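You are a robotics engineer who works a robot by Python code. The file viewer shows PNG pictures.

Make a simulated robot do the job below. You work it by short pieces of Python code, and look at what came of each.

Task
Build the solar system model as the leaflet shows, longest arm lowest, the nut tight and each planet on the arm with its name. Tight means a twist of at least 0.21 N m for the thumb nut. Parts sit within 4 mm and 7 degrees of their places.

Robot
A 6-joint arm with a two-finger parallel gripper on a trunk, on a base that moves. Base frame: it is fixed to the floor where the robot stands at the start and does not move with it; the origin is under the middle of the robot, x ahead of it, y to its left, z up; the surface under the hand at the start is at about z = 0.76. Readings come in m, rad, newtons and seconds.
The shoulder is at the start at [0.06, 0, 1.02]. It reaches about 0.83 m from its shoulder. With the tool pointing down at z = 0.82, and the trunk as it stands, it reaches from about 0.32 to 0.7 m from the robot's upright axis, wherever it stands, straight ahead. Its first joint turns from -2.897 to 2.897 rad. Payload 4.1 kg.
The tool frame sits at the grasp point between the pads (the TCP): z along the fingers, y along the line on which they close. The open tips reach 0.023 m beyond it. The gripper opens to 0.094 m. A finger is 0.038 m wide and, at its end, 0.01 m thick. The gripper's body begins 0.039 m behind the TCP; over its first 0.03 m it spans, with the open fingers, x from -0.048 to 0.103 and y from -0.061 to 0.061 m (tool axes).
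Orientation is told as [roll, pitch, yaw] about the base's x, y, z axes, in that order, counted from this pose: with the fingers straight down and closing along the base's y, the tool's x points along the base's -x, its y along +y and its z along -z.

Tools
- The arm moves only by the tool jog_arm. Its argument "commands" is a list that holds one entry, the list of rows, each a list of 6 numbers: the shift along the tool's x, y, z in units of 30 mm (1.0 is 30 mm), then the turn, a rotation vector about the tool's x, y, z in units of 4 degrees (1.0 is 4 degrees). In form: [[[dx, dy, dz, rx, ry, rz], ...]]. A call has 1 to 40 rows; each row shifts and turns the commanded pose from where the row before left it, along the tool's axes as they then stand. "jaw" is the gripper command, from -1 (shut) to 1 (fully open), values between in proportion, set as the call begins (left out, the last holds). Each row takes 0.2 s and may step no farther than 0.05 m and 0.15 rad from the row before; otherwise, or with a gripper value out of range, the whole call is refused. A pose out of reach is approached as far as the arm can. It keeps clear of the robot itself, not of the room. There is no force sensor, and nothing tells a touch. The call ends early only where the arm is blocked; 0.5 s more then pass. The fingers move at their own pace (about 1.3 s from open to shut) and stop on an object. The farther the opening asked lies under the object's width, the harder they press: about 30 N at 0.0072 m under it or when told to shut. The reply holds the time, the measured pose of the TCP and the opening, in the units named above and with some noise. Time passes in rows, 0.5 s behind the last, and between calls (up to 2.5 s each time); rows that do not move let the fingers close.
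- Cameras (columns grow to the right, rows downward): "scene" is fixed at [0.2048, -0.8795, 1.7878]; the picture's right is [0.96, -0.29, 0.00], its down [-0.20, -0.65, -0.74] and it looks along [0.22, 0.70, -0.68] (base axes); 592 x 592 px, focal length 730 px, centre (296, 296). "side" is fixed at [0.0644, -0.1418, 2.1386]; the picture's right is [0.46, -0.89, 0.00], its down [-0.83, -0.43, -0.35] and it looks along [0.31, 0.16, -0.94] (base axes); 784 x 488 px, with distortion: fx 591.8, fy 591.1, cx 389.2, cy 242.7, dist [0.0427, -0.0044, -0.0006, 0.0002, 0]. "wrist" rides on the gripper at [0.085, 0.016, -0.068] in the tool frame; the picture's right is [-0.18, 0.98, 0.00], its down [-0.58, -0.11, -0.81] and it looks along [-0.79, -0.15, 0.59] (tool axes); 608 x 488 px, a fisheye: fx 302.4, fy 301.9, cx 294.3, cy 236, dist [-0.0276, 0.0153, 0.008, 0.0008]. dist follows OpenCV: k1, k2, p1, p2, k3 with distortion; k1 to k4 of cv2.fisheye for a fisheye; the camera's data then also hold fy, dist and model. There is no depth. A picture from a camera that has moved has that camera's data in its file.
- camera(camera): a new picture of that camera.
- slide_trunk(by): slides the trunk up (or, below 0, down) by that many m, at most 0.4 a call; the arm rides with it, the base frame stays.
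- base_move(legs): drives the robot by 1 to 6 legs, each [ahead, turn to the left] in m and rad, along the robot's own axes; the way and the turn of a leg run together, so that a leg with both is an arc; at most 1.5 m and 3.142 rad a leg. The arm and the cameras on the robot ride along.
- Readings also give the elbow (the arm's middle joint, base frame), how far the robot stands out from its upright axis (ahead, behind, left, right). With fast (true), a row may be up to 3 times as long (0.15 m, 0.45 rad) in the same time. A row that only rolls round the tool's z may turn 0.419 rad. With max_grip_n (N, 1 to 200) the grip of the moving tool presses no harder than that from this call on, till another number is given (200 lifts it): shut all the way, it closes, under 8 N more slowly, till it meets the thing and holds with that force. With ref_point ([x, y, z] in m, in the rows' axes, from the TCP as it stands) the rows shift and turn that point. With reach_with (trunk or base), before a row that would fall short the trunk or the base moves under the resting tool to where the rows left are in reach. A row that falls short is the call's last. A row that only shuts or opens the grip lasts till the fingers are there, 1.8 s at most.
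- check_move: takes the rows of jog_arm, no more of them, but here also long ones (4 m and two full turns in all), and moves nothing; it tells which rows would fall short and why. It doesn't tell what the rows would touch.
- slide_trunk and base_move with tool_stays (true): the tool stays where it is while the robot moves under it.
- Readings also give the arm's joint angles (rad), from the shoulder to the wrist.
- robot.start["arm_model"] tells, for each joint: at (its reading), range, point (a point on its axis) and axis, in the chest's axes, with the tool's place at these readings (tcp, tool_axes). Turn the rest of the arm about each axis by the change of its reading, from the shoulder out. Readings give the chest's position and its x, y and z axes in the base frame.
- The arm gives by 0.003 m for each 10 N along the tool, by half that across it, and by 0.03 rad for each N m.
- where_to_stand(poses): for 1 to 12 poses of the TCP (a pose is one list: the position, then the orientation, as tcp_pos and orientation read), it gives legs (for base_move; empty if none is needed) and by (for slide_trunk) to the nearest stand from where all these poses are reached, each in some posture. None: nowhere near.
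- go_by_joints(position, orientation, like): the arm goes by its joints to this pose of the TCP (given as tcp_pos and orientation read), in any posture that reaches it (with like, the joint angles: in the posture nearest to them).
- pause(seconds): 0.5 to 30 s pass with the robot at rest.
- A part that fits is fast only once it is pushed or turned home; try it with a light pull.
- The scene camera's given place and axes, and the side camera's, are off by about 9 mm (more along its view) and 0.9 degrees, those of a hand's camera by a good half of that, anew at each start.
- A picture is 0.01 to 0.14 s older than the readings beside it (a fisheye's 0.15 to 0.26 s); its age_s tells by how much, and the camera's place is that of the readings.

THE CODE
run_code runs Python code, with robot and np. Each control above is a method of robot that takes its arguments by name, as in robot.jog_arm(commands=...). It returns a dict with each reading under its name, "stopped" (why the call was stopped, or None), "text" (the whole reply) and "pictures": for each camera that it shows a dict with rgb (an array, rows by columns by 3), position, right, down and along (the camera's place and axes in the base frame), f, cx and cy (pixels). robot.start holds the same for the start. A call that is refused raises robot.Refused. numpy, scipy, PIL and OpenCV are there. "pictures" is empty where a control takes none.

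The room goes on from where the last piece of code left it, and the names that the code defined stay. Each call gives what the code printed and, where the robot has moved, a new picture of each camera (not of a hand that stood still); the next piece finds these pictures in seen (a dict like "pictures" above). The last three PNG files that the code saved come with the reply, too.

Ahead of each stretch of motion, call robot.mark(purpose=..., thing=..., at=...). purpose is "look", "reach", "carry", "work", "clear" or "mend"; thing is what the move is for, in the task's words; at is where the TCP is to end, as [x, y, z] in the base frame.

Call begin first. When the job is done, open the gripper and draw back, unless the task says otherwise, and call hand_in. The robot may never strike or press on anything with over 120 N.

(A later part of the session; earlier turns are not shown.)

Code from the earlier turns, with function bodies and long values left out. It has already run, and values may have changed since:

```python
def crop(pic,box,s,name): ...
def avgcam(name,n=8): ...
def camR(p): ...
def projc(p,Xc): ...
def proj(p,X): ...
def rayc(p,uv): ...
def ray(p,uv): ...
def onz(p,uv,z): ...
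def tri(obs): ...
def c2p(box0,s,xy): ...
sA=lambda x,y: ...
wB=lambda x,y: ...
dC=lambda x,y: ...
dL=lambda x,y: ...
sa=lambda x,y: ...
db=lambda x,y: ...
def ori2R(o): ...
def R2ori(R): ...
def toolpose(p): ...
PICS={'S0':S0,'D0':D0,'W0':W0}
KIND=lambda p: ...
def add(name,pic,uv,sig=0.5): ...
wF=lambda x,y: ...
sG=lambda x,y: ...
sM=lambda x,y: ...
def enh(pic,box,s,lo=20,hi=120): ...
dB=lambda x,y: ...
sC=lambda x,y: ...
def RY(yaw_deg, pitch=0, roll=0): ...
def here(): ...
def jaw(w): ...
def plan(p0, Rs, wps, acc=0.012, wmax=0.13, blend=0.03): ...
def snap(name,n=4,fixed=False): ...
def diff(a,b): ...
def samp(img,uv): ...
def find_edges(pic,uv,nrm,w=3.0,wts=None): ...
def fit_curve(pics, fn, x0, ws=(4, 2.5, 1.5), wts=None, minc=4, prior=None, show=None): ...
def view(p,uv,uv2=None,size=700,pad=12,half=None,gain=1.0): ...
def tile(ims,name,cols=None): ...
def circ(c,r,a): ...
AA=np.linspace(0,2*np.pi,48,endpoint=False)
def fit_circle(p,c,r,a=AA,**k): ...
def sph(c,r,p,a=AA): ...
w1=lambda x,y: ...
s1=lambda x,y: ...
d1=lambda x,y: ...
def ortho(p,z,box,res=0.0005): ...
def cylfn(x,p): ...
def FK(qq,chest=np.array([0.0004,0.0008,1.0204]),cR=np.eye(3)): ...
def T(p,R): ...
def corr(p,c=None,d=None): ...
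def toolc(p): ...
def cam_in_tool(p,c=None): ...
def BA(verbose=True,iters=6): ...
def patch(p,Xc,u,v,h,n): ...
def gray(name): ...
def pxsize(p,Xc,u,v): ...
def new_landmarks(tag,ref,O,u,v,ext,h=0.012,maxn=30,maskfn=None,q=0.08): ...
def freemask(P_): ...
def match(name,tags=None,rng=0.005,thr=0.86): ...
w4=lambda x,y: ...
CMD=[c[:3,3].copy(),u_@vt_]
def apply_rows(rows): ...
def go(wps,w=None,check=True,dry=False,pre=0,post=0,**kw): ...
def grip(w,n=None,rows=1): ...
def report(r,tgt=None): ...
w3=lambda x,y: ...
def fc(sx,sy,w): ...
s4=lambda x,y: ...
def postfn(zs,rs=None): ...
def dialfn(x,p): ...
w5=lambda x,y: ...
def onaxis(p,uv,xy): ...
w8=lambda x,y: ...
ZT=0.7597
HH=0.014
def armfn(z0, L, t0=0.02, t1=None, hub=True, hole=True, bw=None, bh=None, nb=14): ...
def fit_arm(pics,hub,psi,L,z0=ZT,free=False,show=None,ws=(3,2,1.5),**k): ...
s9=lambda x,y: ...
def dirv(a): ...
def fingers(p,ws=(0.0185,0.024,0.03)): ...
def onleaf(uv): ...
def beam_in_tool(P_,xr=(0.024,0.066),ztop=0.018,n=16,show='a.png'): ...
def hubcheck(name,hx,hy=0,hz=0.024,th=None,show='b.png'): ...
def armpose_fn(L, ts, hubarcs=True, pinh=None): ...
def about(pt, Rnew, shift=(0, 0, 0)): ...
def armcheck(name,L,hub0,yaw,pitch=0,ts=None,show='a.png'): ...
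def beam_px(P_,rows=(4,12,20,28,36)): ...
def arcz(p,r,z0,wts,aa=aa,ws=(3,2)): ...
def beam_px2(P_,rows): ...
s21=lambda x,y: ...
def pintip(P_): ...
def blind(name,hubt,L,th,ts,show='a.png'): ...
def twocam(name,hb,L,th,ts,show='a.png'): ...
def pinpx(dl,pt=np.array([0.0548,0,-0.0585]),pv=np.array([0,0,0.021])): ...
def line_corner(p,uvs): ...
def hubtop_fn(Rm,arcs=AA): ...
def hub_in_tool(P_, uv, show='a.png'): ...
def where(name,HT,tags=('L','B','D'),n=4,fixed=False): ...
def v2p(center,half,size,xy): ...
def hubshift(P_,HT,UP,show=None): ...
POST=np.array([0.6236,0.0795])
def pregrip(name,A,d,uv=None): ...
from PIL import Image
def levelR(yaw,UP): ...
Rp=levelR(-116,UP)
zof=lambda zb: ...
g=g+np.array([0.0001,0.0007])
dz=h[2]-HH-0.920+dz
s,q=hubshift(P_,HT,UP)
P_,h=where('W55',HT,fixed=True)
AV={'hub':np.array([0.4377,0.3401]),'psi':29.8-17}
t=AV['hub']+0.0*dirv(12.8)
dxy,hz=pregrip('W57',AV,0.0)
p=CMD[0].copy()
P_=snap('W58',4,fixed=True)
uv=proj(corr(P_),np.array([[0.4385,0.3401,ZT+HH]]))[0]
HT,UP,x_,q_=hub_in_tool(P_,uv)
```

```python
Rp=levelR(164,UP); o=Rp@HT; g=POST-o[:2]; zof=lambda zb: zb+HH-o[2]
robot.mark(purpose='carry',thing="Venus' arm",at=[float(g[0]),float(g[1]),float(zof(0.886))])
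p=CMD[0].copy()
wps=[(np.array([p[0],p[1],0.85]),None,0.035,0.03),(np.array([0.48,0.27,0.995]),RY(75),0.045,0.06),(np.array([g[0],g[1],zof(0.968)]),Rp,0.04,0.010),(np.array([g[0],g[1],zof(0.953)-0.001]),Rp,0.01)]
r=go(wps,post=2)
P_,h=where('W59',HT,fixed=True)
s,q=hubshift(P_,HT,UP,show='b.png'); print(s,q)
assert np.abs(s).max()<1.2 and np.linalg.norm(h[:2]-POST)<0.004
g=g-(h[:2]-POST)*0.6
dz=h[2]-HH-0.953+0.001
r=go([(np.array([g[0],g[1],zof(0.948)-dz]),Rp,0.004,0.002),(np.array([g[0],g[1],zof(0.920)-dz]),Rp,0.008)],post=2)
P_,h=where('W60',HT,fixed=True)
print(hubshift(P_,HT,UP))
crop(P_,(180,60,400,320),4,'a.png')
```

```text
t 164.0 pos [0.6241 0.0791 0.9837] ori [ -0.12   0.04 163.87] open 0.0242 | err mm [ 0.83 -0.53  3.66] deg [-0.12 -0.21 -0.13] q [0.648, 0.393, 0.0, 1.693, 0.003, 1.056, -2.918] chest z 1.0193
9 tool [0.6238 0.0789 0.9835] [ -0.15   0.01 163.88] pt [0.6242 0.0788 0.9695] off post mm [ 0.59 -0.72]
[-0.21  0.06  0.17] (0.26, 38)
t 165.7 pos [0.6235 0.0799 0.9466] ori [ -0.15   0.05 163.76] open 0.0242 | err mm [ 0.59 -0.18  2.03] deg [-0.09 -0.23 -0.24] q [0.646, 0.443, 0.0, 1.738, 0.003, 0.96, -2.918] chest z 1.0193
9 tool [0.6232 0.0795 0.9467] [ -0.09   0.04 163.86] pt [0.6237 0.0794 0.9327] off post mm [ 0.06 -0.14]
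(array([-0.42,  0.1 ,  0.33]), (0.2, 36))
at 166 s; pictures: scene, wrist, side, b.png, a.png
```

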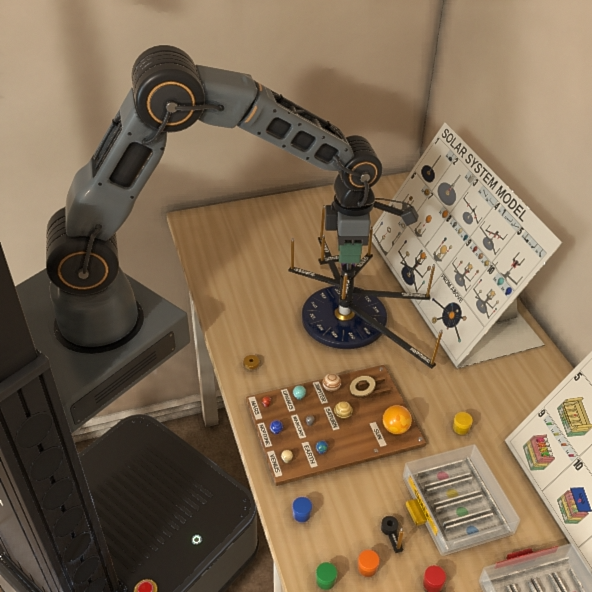

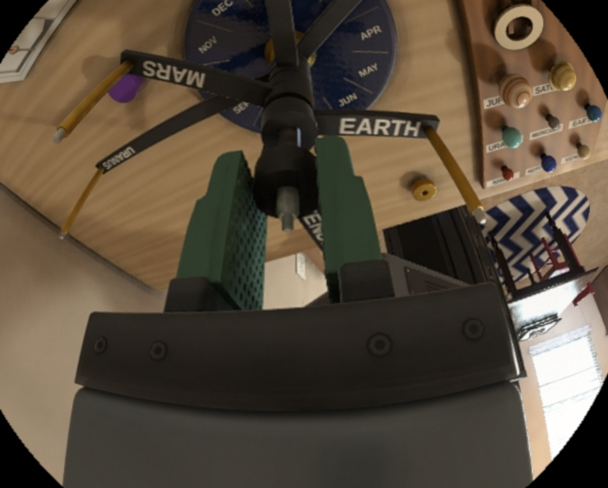

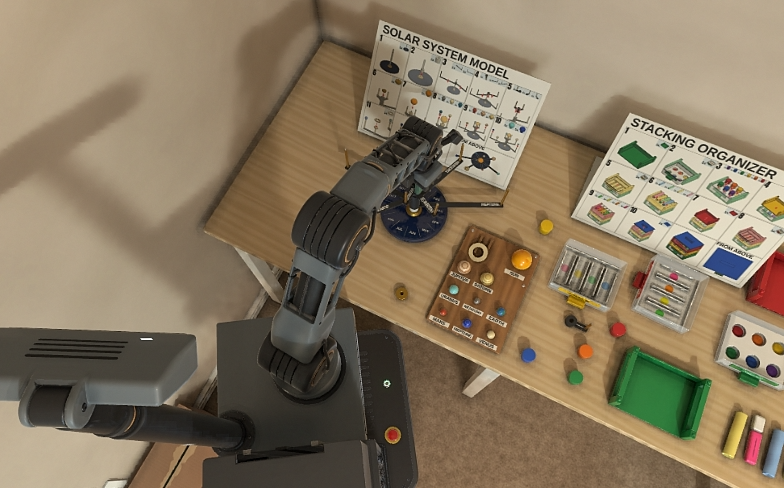

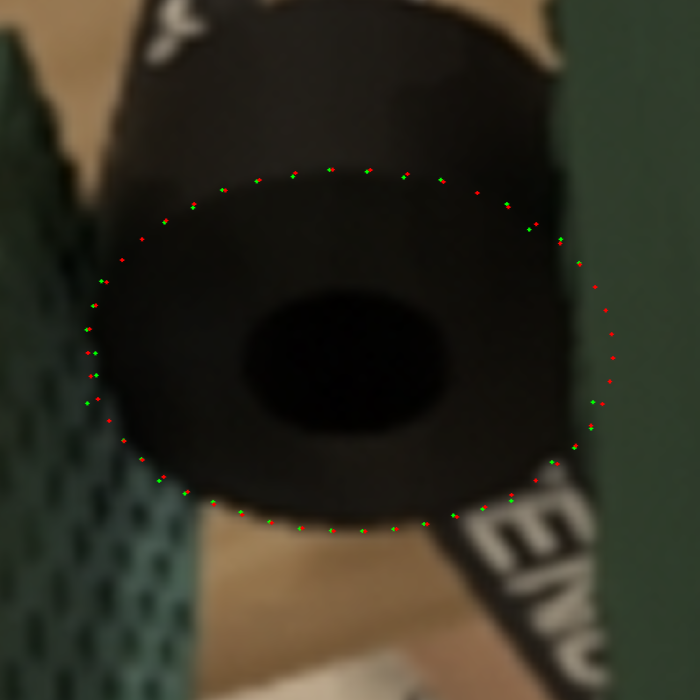

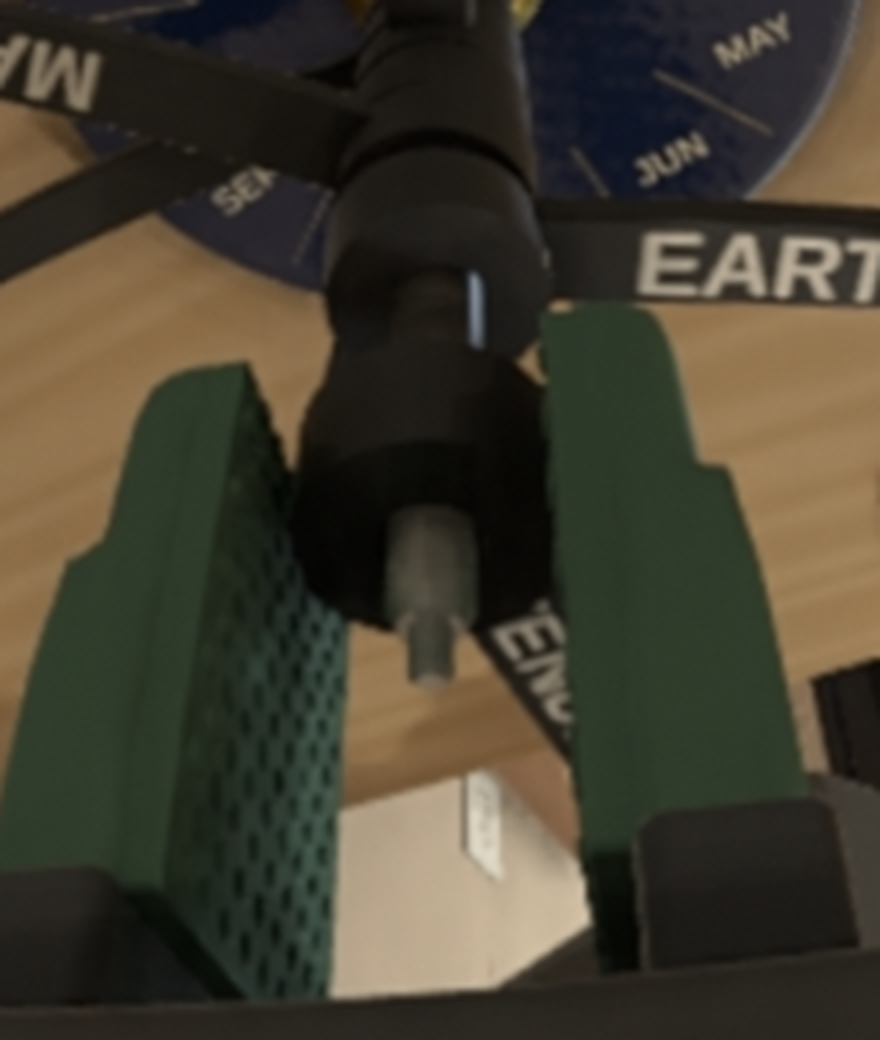

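```python
dz=h[2]-HH-0.920+dz
r=go([(np.array([g[0],g[1],zof(0.902)-dz]),Rp,0.004)],post=1)
P_,h=where('W61',HT,fixed=False)
s,q=hubshift(P_,HT,UP); print(s,q)
crop(P_,(180,60,400,320),4,'a.png')
assert np.abs(s).max()<1.2 and abs(h[2]-HH-0.902)<0.0025
r=go([(np.array([g[0],g[1],zof(0.8848)-dz]),Rp,0.004)],post=1)
P_,h=where('W62',HT,fixed=True)
print(hubshift(P_,HT,UP))
crop(P_,(180,60,400,340),4,'b.png')
```

```text
t 167.0 pos [0.6232 0.0796 0.9301] ori [ -0.09   0.05 163.8 ] open 0.0242 | err mm [ 0.34 -0.51  2.18] deg [-0.15 -0.21 -0.2 ] q [0.646, 0.468, 0.0, 1.752, 0.003, 0.922, -2.918] chest z 1.0193
8 tool [0.6232 0.0798 0.9312] [  0.    -0.01 163.87] pt [0.6236 0.0796 0.9171] off post mm [0.03 0.14]
[-0.42 -0.02  0.37] (0.2, 37)
t 168.3 pos [0.6225 0.0801 0.9136] ori [ -0.13   0.03 163.88] open 0.0242 | err mm [-0.42  0.04  2.93] deg [-0.11 -0.2  -0.12] q [0.646, 0.496, 0.0, 1.766, 0.002, 0.88, -2.916] chest z 1.0195
8 tool [0.6229 0.0799 0.9138] [ -0.07   0.07 163.87] pt [0.6233 0.0797 0.8998] off post mm [-0.29  0.22]
(array([-0.5 , -0.01,  0.47]), (0.2, 35))
at 168 s; pictures: scene, wrist, side, a.png, b.png
```

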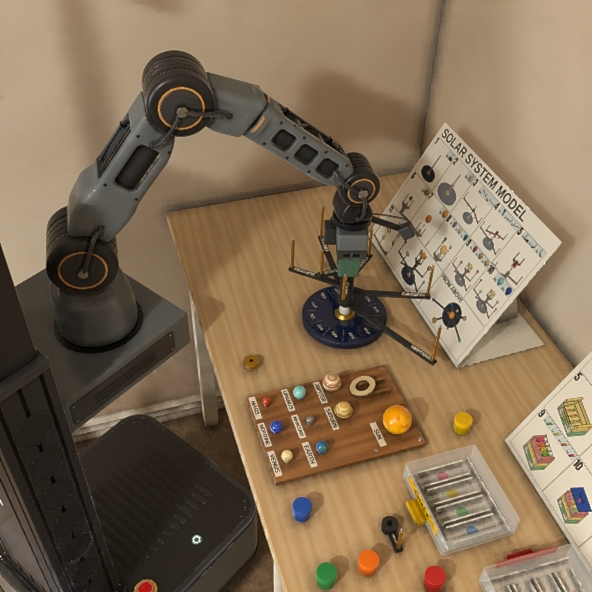

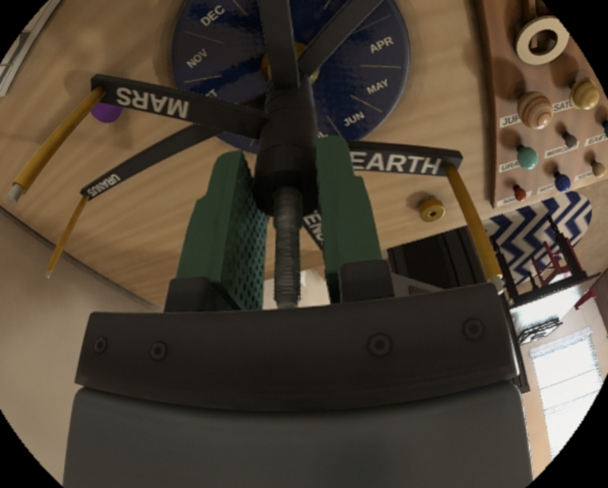

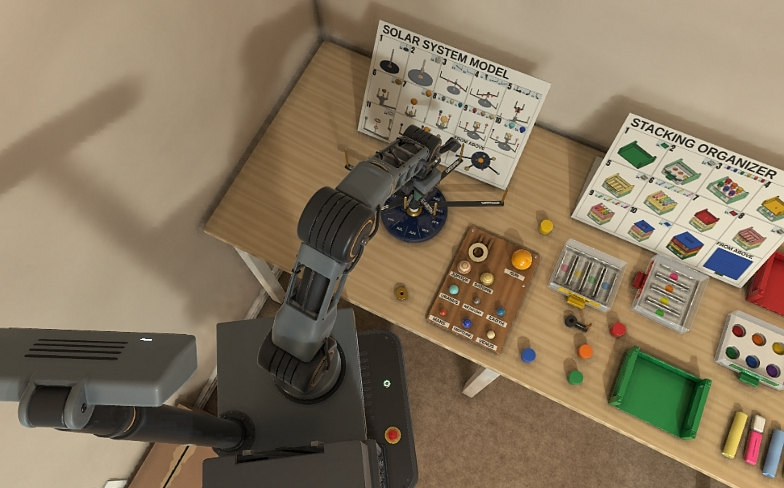

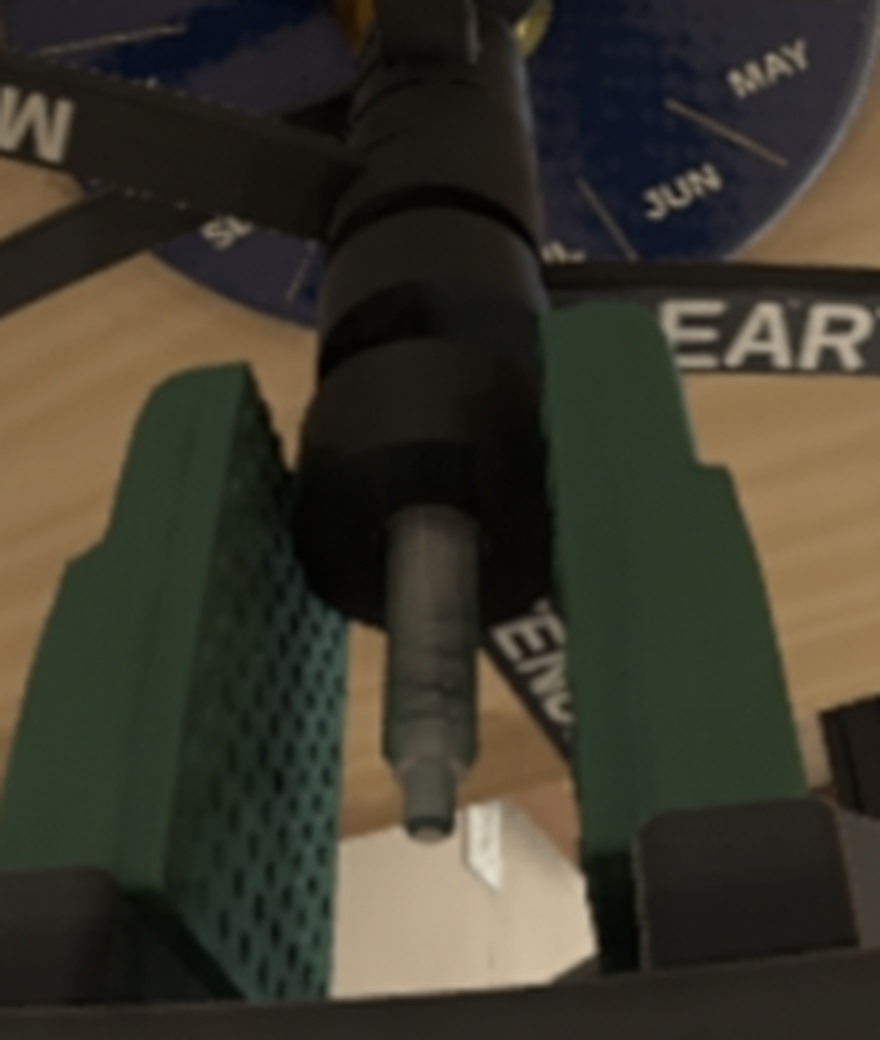

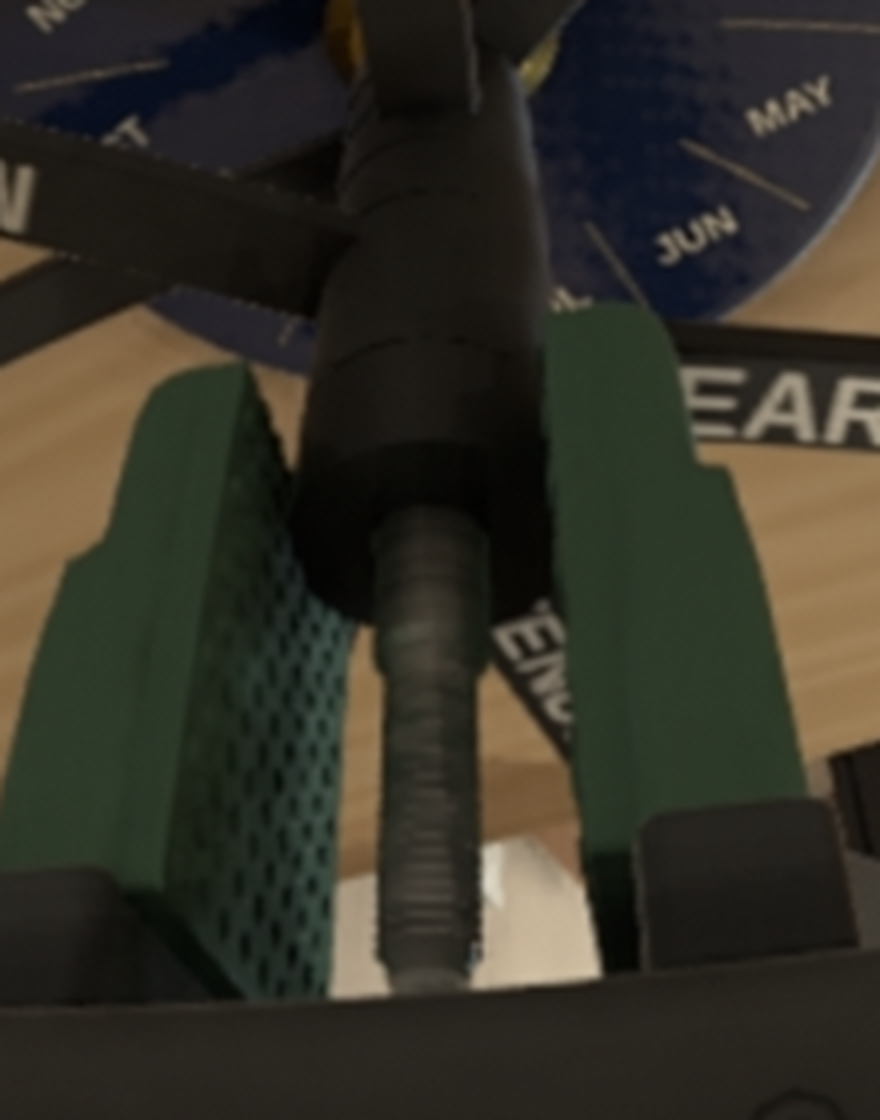

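```python
S,D=PICS['S62'],PICS['D62']
crop(S,(340,450,480,592),7,'a.png'); crop(D,(535,250,645,360),9,'b.png')
for n,P in (('hub',[0.5355,-0.3733,0.7737]),):
    print(proj(corr(S),np.array([P])),proj(corr(D),np.array([P])))
```

```text
[[389.6988 523.0247]] [[571.1383 320.0909]]
at 168 s; pictures: a.png, b.png
```

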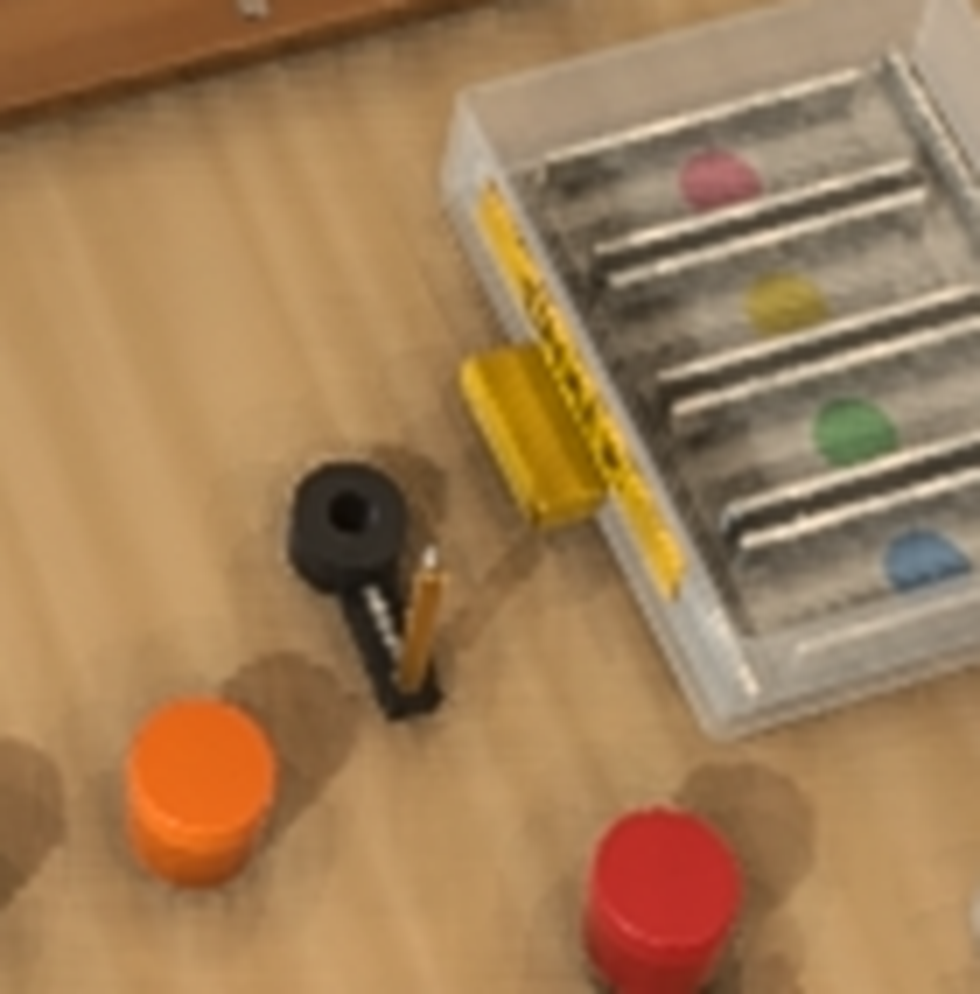

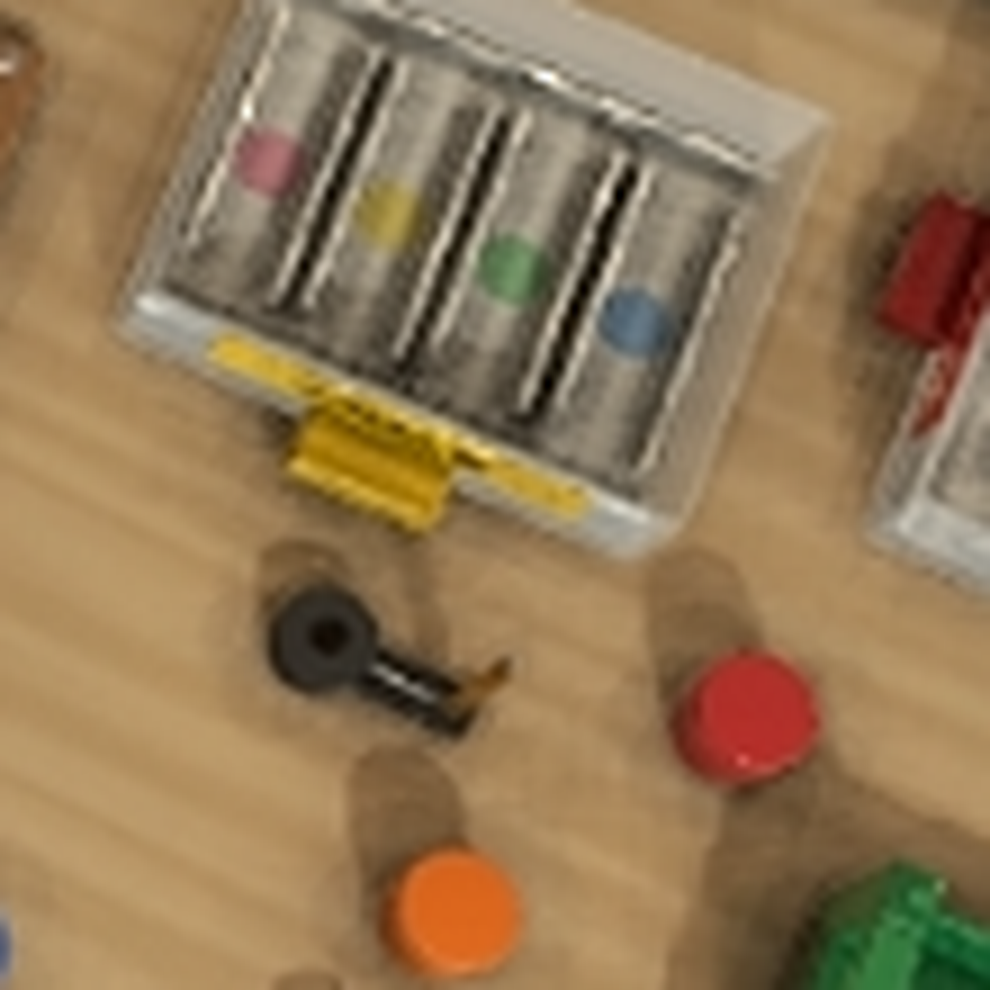

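```python
Sc,Dc=corr(S),corr(D)
def cS(u,v): return (340+(u+0.5)/7-0.5,450+(v+0.5)/7-0.5)
def cD(u,v): return (535+(u+0.5)/9-0.5,250+(v+0.5)/9-0.5)
for n,a,b in (('hubhole',(349,511),(328,634)),('latch1',(466,362),(291,457)),('latch2',(538,518),(427,527)),('rim1',(463,98),(140,300)),('rim2',(752,694),(672,527)),('pin',(431,552),(507,662)),('orange',(202,768),(459,908)),('red',(665,878),(755,712))):
    print(n,tri([(Sc,cS(*a)),(Dc,cD(*b))]))
print(robot.start['arm_model'])
```

```text
hubhole (array([ 0.5352, -0.3728,  0.7744]), [array([ 0., -0.]), array([-0.,  0.])])
latch1 (array([ 0.5741, -0.3471,  0.7765]), [array([ 0.3, -0.1]), array([-0.1,  0.2])])
latch2 (array([ 0.5742, -0.3857,  0.7737]), [array([-0.1,  0.1]), array([ 0. , -0.1])])
rim1 (array([ 0.5915, -0.2942,  0.7951]), [array([-1. ,  0.5]), array([ 0.3, -0.6])])
rim2 (array([ 0.5987, -0.4401,  0.7821]), [array([ 0.4, -0.2]), array([-0.1,  0.2])])
pin (array([ 0.5345, -0.4077,  0.8163]), [array([ 0., -0.]), array([-0.,  0.])])
orange (array([ 0.4799, -0.4249,  0.7864]), [array([ 0.1, -0. ]), array([-0. ,  0.1])])
red (array([ 0.5614, -0.474 ,  0.7868]), [array([-0.1,  0.1]), array([ 0. , -0.1])])
{'at': [0.17855, 0.08081, 0.0, 1.80746, -0.00035, 1.25297, -0.17802], 'range': [[-2.86234, 2.86234], [-1.46608, 2.05949], [0.0, 0.0], [0.03491, 2.56563], [-2.86234, 2.86234], [-2.00713, 2.00713], [-3.00197, 3.00197]], 'point': [[0.06, 0.0, -0.1608], [0.06, 0.0, 0.0001], [0.0674, -0.0014, 0.0934], [0.1203, -0.0109, 0.3083], [0.2322, -0.0311, 0.3091], [0.4464, -0.0698, 0.2375], [0.4464, -0.0698, 0.1675]], 'axis': [[0.0, 0.0, -1.0], [0.1776, 0.9841, 0.0], [0.0, 0.0, 0.0], [0.1776, 0.9841, 0.0], [0.9349, -0.1687, -0.3122], [0.1775, 0.9841, -0.0002], [0.0002, -0.0003, -1.0]], 'slides': [False, False, False, False, False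, False, False], 'tcp': [0.4464, -0.0698, 0.0605], 'tool_axes': [[-1.0, 0.0004, -0.0002], [0.0004, 1.0, -0.0003], [0.0002, -0.0003, -1.0]]}
at 168 s; pictures: none, as the robot has not moved
```

```python
AY={'hub':np.array([0.5353,-0.3730]),'psi':88.8}
t=AY['hub']+0.002*dirv(88.8)
p=CMD[0].copy()
wp1=[(np.array([p[0],p[1],0.980]),RY(164),0.035)]
wp2=[(np.array([0.57,-0.17,0.97]),RY(125),0.048,0.08),(np.array([t[0],t[1],0.88]),RY(88.8),0.048,0.04),(np.array([t[0],t[1],0.825]),None,0.03)]
go(wp1+wp2+[(np.array([t[0],t[1],0.786]),None,0.03)],dry=True)
robot.mark(purpose='clear',thing="Venus' arm",at=[float(p[0]),float(p[1]),0.98])
r=go(wp1,w=0.040,pre=2)
robot.mark(purpose='reach',thing="Mercury's arm",at=[float(t[0]),float(t[1]),0.789])
r=go(wp2,post=2)
snap('W63',4,fixed=True)
dxy,hz=pregrip('W63',AY,0.002)
Image.fromarray(PICS['W63']['rgb']).resize((1216,976),Image.LANCZOS).save('a.png')
crop(PICS['S63'],(280,200,420,340),6,'c.png')
```

```text
CHECK 19 every row is in reach
t 170.5 pos [0.621  0.0804 0.9825] ori [ -0.04   0.08 164.14] open 0.0397 | err mm [-1.87  0.38  2.5 ] deg [ 0.02 -0.09  0.14] q [0.644, 0.387, 0.0, 1.705, 0.0, 1.051, -2.92] chest z 1.0193
t 174.4 pos [ 0.5355 -0.3718  0.8274] ori [-0.07  0.16 88.86] open 0.0397 | err mm [ 0.12 -0.82  2.39] deg [-0.16 -0.07  0.06] q [1.494, 1.089, 0.0, 0.979, 0.002, 1.072, -2.456] chest z 1.0193
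2 tool [ 0.5352 -0.3713  0.827 ] [-0.1   0.18 88.89] hub [ 0.5353 -0.372   0.7733] (0.12, 71) move mm [0.2 1.3] tips over table 44.71
at 174 s; pictures: scene, wrist, side, b.png, a.png, c.png
```

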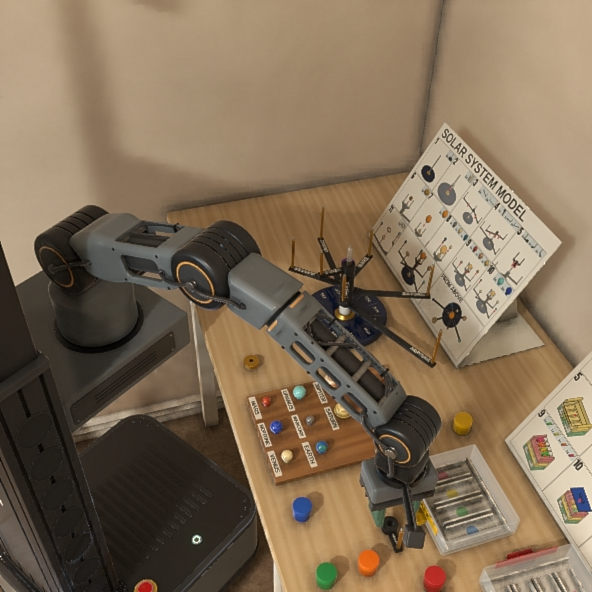

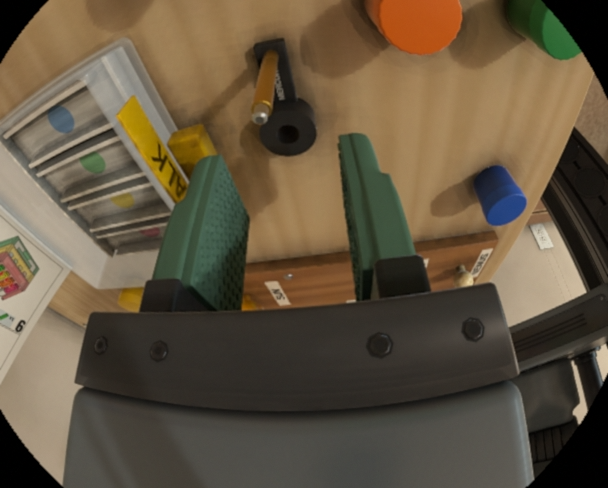

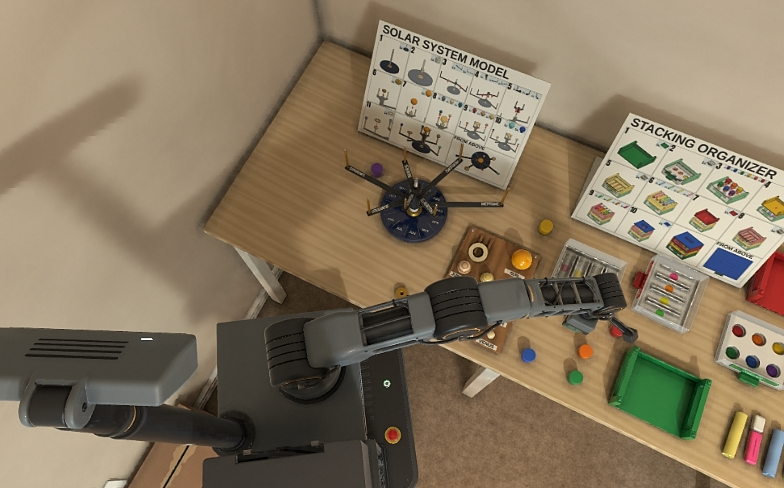

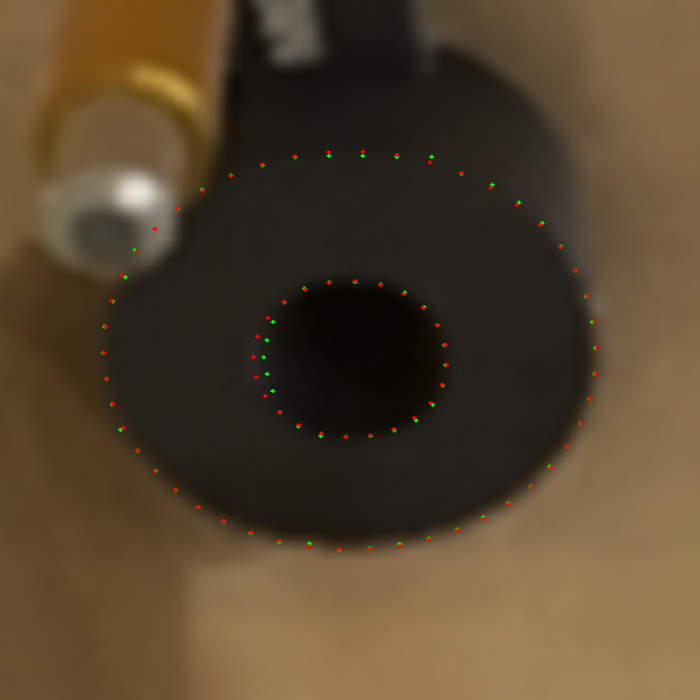

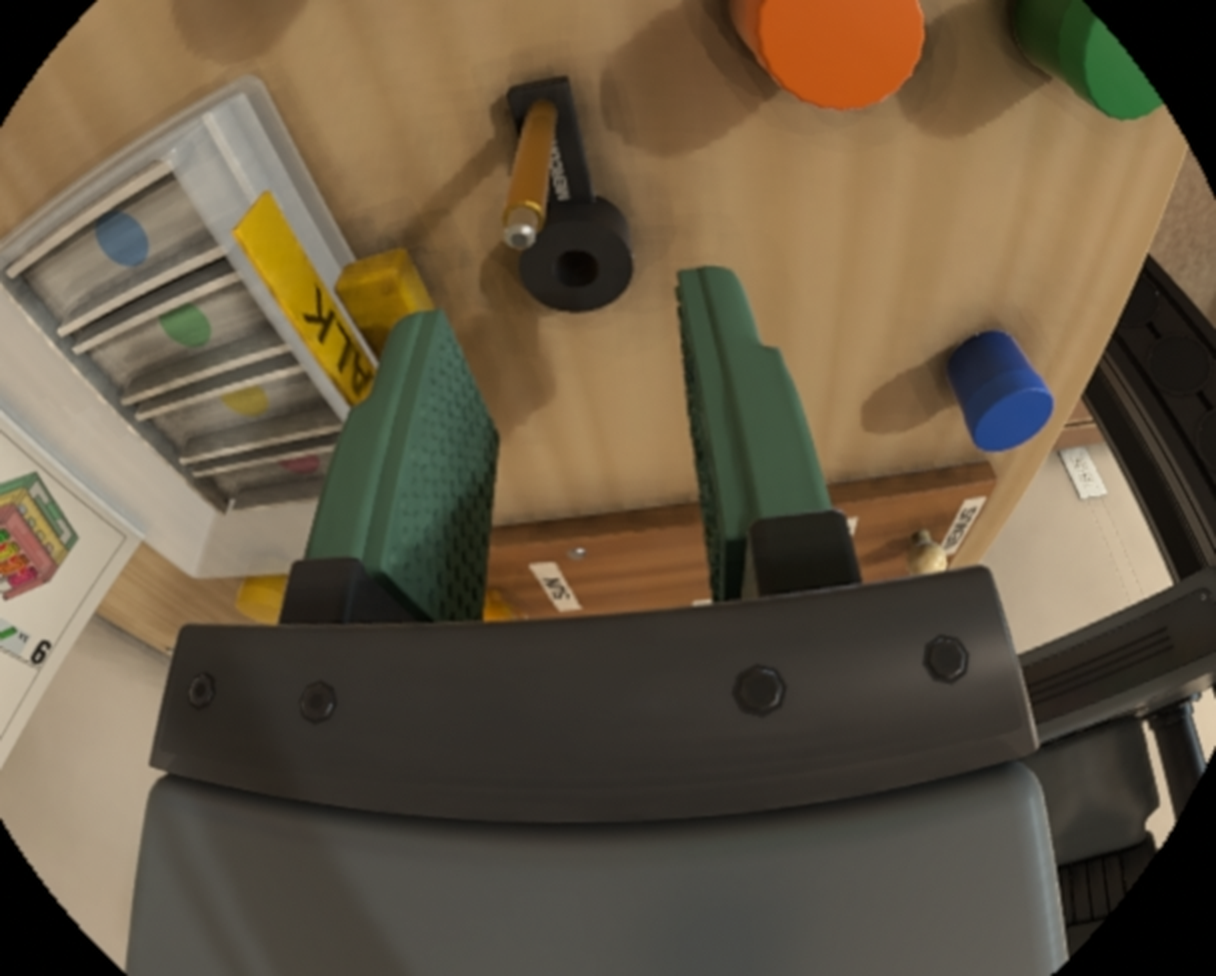

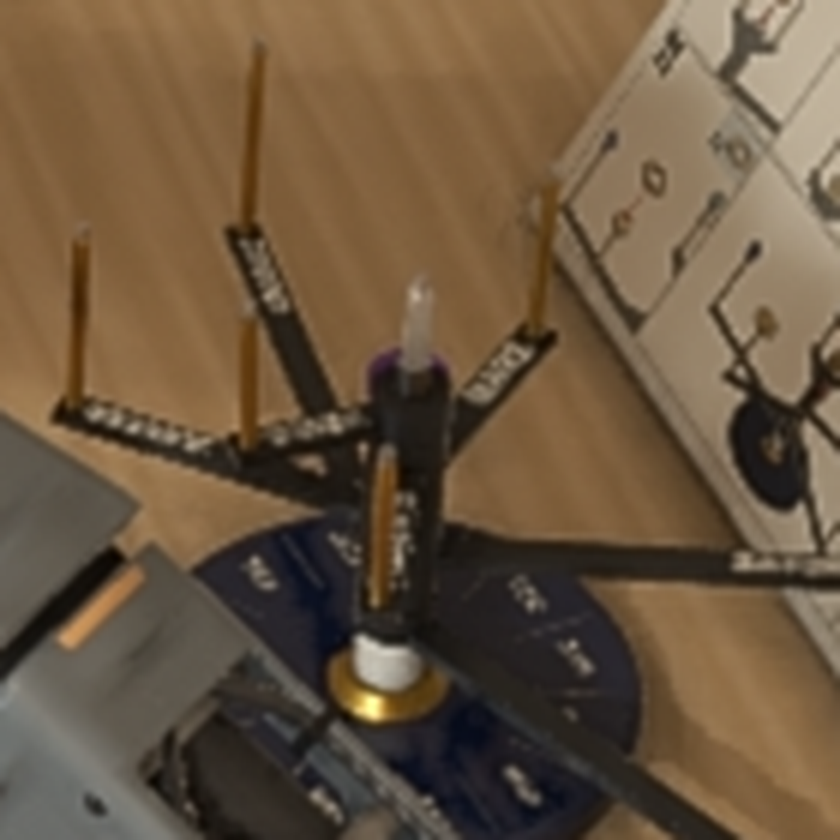

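```python
p=CMD[0].copy(); p[:2]+=dxy
r=go([(np.array([p[0],p[1],0.7840]),None,0.012)],post=0)
r=grip(0.0,rows=2)
P_=snap('W64',4,fixed=True)
match('W64',tags=('L','B','D')); BA(0,3)
uv=proj(corr(P_),np.array([[0.5353,-0.372,ZT+HH]]))[0]
HT,UP,x_,q_=hub_in_tool(P_,uv); print(HT,UP,x_,q_)
```

```text
t 175.9 pos [ 0.5366 -0.3723  0.7861] ori [-0.05  0.02 88.9 ] open 0.0397 | err mm [ 1.04 -2.65  2.08] deg [-0.02 -0.05  0.1 ] q [1.492, 1.166, 0.0, 0.958, 0.002, 1.016, -2.454] chest z 1.0193
t 176.8 pos [ 0.5365 -0.3723  0.7858] ori [-0.04  0.   88.9 ] open 0.0249 | err mm [ 0.93 -2.63  1.81] deg [-0.   -0.04  0.1 ] q [1.492, 1.166, 0.0, 0.958, 0.002, 1.016, -2.456] chest z 1.0193
[-0.0087 -0.0007  0.0214] [ 0.0001 -0.0007 -1.    ] [ 0.5374 -0.3636  0.7644] (0.44, 44)
at 177 s; pictures: scene, wrist, side, a.png
```

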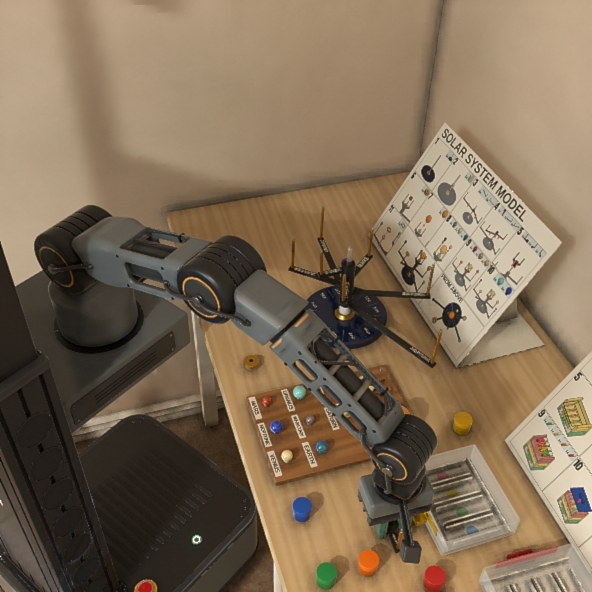

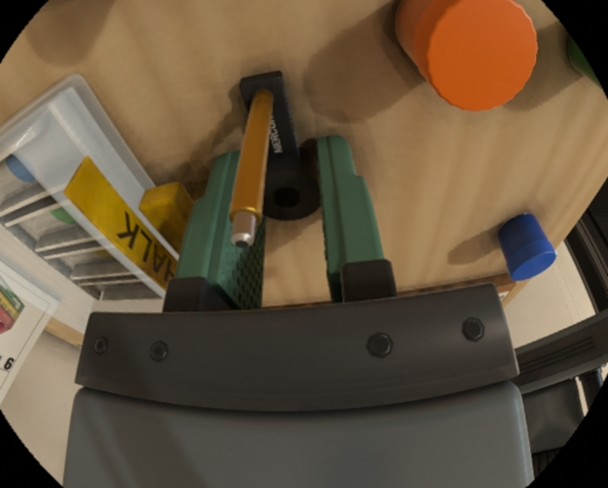

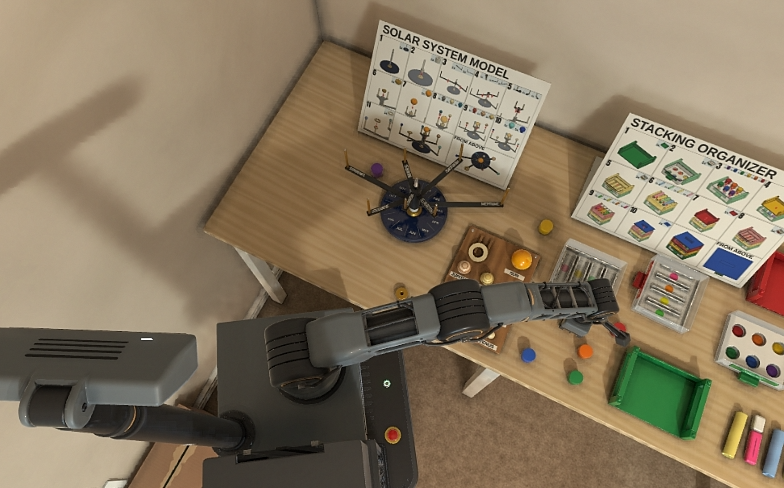

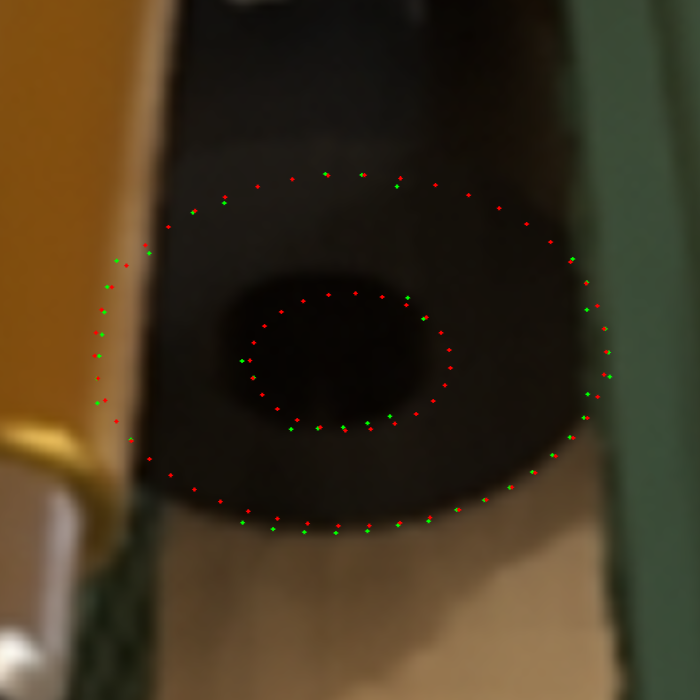

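```python
tp,tR=toolc(P_); ct=cam_in_tool(P_); UP=tR.T@np.array([0,0,1.]); z0=tp[2]-(ZT+HH)
def holefn(arcs):
    def fn(x,p):
        P1,(N1,T1)=circ((0,0,0),0.013,arcs); P2,(N2,T2)=circ((0,0,0),0.0051,AA[::2])
        return np.array(x[:3])+np.vstack([P1,P2]),(np.vstack([N1,N2]),np.vstack([T1,T2]))
    return fn
MARC=np.radians(np.arange(125,215,7.5))
HT,q=fit_curve(ct,holefn(MARC),[-0.0005,0,z0],minc=1.0,ws=(2.5,1.5,1.2),prior=[1,1,0.0002],show='a.png'); print(HT,q,z0)
```

```text
[-0.0006 -0.0002  0.0121] (0.32, 17) 0.01210677857169351
at 177 s; pictures: a.png
```

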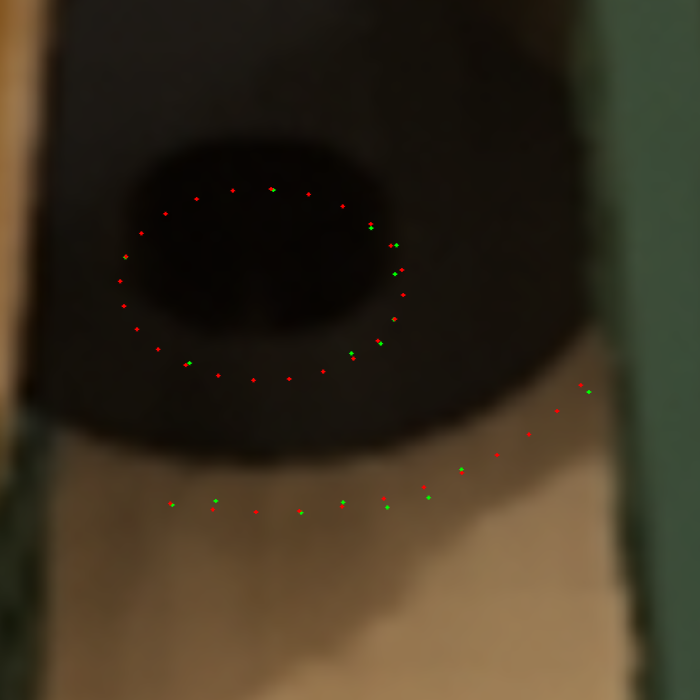

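```python
for pz in (0.0002,0.003):
    HT,q=fit_curve(ct,holefn(MARC),[0.002,0,z0],minc=1.0,ws=(2.5,1.5,1.2),prior=[1,1,pz],show='a.png'); print(HT,q,z0)
print(tp,toolpose(P_)[0],P_.get('dpose'))
```

```text
[ 0.0019 -0.      0.0122] (0.14, 34) 0.01210677857169351
[ 0.0015 -0.0001  0.0125] (0.18, 35) 0.01210677857169351
[ 0.5365 -0.3723  0.7858] [ 0.5365 -0.3723  0.7858] None
at 177 s; pictures: a.png
```

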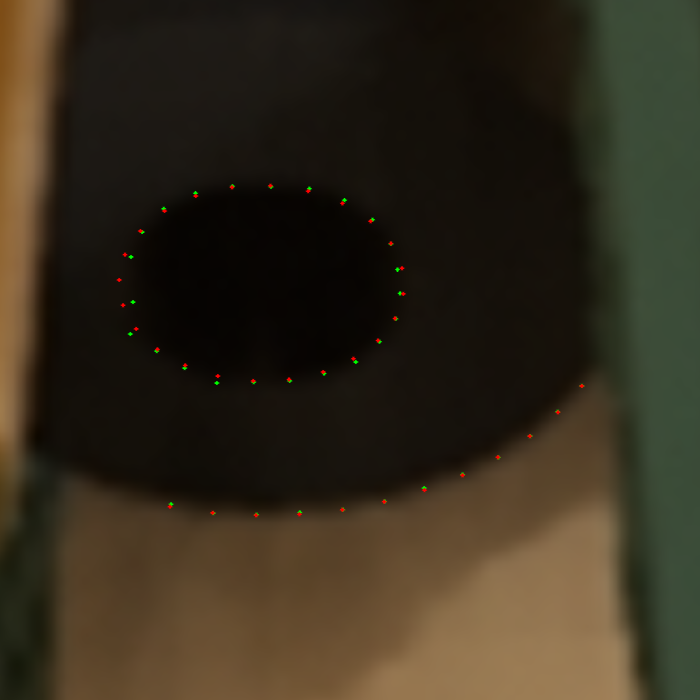

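```python
HT=np.array([0.0014,0.0,0.0127])
Rp=levelR(121.7,UP); o=Rp@HT; g=POST-o[:2]; zof=lambda zb: zb+HH-o[2]
robot.mark(purpose='carry',thing="Mercury's arm",at=[float(g[0]),float(g[1]),float(zof(0.900))])
p=CMD[0].copy()
wps=[(np.array([p[0],p[1],0.87]),None,0.035,0.04),(np.array([0.56,-0.21,0.995]),RY(100),0.048,0.08),(np.array([g[0],g[1],zof(0.968)]),Rp,0.04,0.010),(np.array([g[0],g[1],zof(0.953)-0.002]),Rp,0.01)]
r=go(wps,post=2)
P_,h=where('W65',HT,fixed=True)
x,q=fit_curve(cam_in_tool(P_),holefn(MARC),HT,minc=1.0,ws=(2.5,1.5,1.2),prior=[0.003,0.003,0.003],show='b.png'); print(x,q)
crop(P_,(180,60,400,320),4,'a.png')
assert np.linalg.norm(h[:2]-POST)<0.004 and np.linalg.norm(x-HT)<0.002
g=g-(h[:2]-POST)*0.6
dz=h[2]-HH-0.953+0.002
r=go([(np.array([g[0],g[1],zof(0.948)-dz]),Rp,0.004,0.002),(np.array([g[0],g[1],zof(0.920)-dz]),Rp,0.006)],post=2)
P_,h=where('W66',HT,fixed=True)
crop(P_,(230,130,340,250),8,'c.png')
```

```text
t 181.1 pos [0.6226 0.0813 0.98  ] ori [  0.02   0.28 121.96] open 0.0249 | err mm [-0.22  0.6   2.27] deg [-0.27 -0.09  0.26] q [0.641, 0.393, 0.0, 1.705, -0.002, 1.04, -2.178] chest z 1.0193
14 tool [0.6225 0.0812 0.9799] [  0.05   0.27 121.95] pt [0.6233 0.08   0.9672] off post mm [-0.32  0.46]
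[ 0.0016 -0.      0.0125] (0.2, 36)
t 183.0 pos [0.6228 0.0808 0.9456] ori [  0.07   0.24 121.9 ] open 0.0249 | err mm [-0.21  0.42  1.12] deg [-0.26 -0.03  0.2 ] q [0.641, 0.442, 0.0, 1.74, -0.003, 0.958, -2.176] chest z 1.0193
14 tool [0.6229 0.0809 0.9461] [ -0.02   0.24 121.92] pt [0.6237 0.0796 0.9334] off post mm [0.05 0.13]
at 183 s; pictures: scene, wrist, side, b.png, a.png, c.png
```

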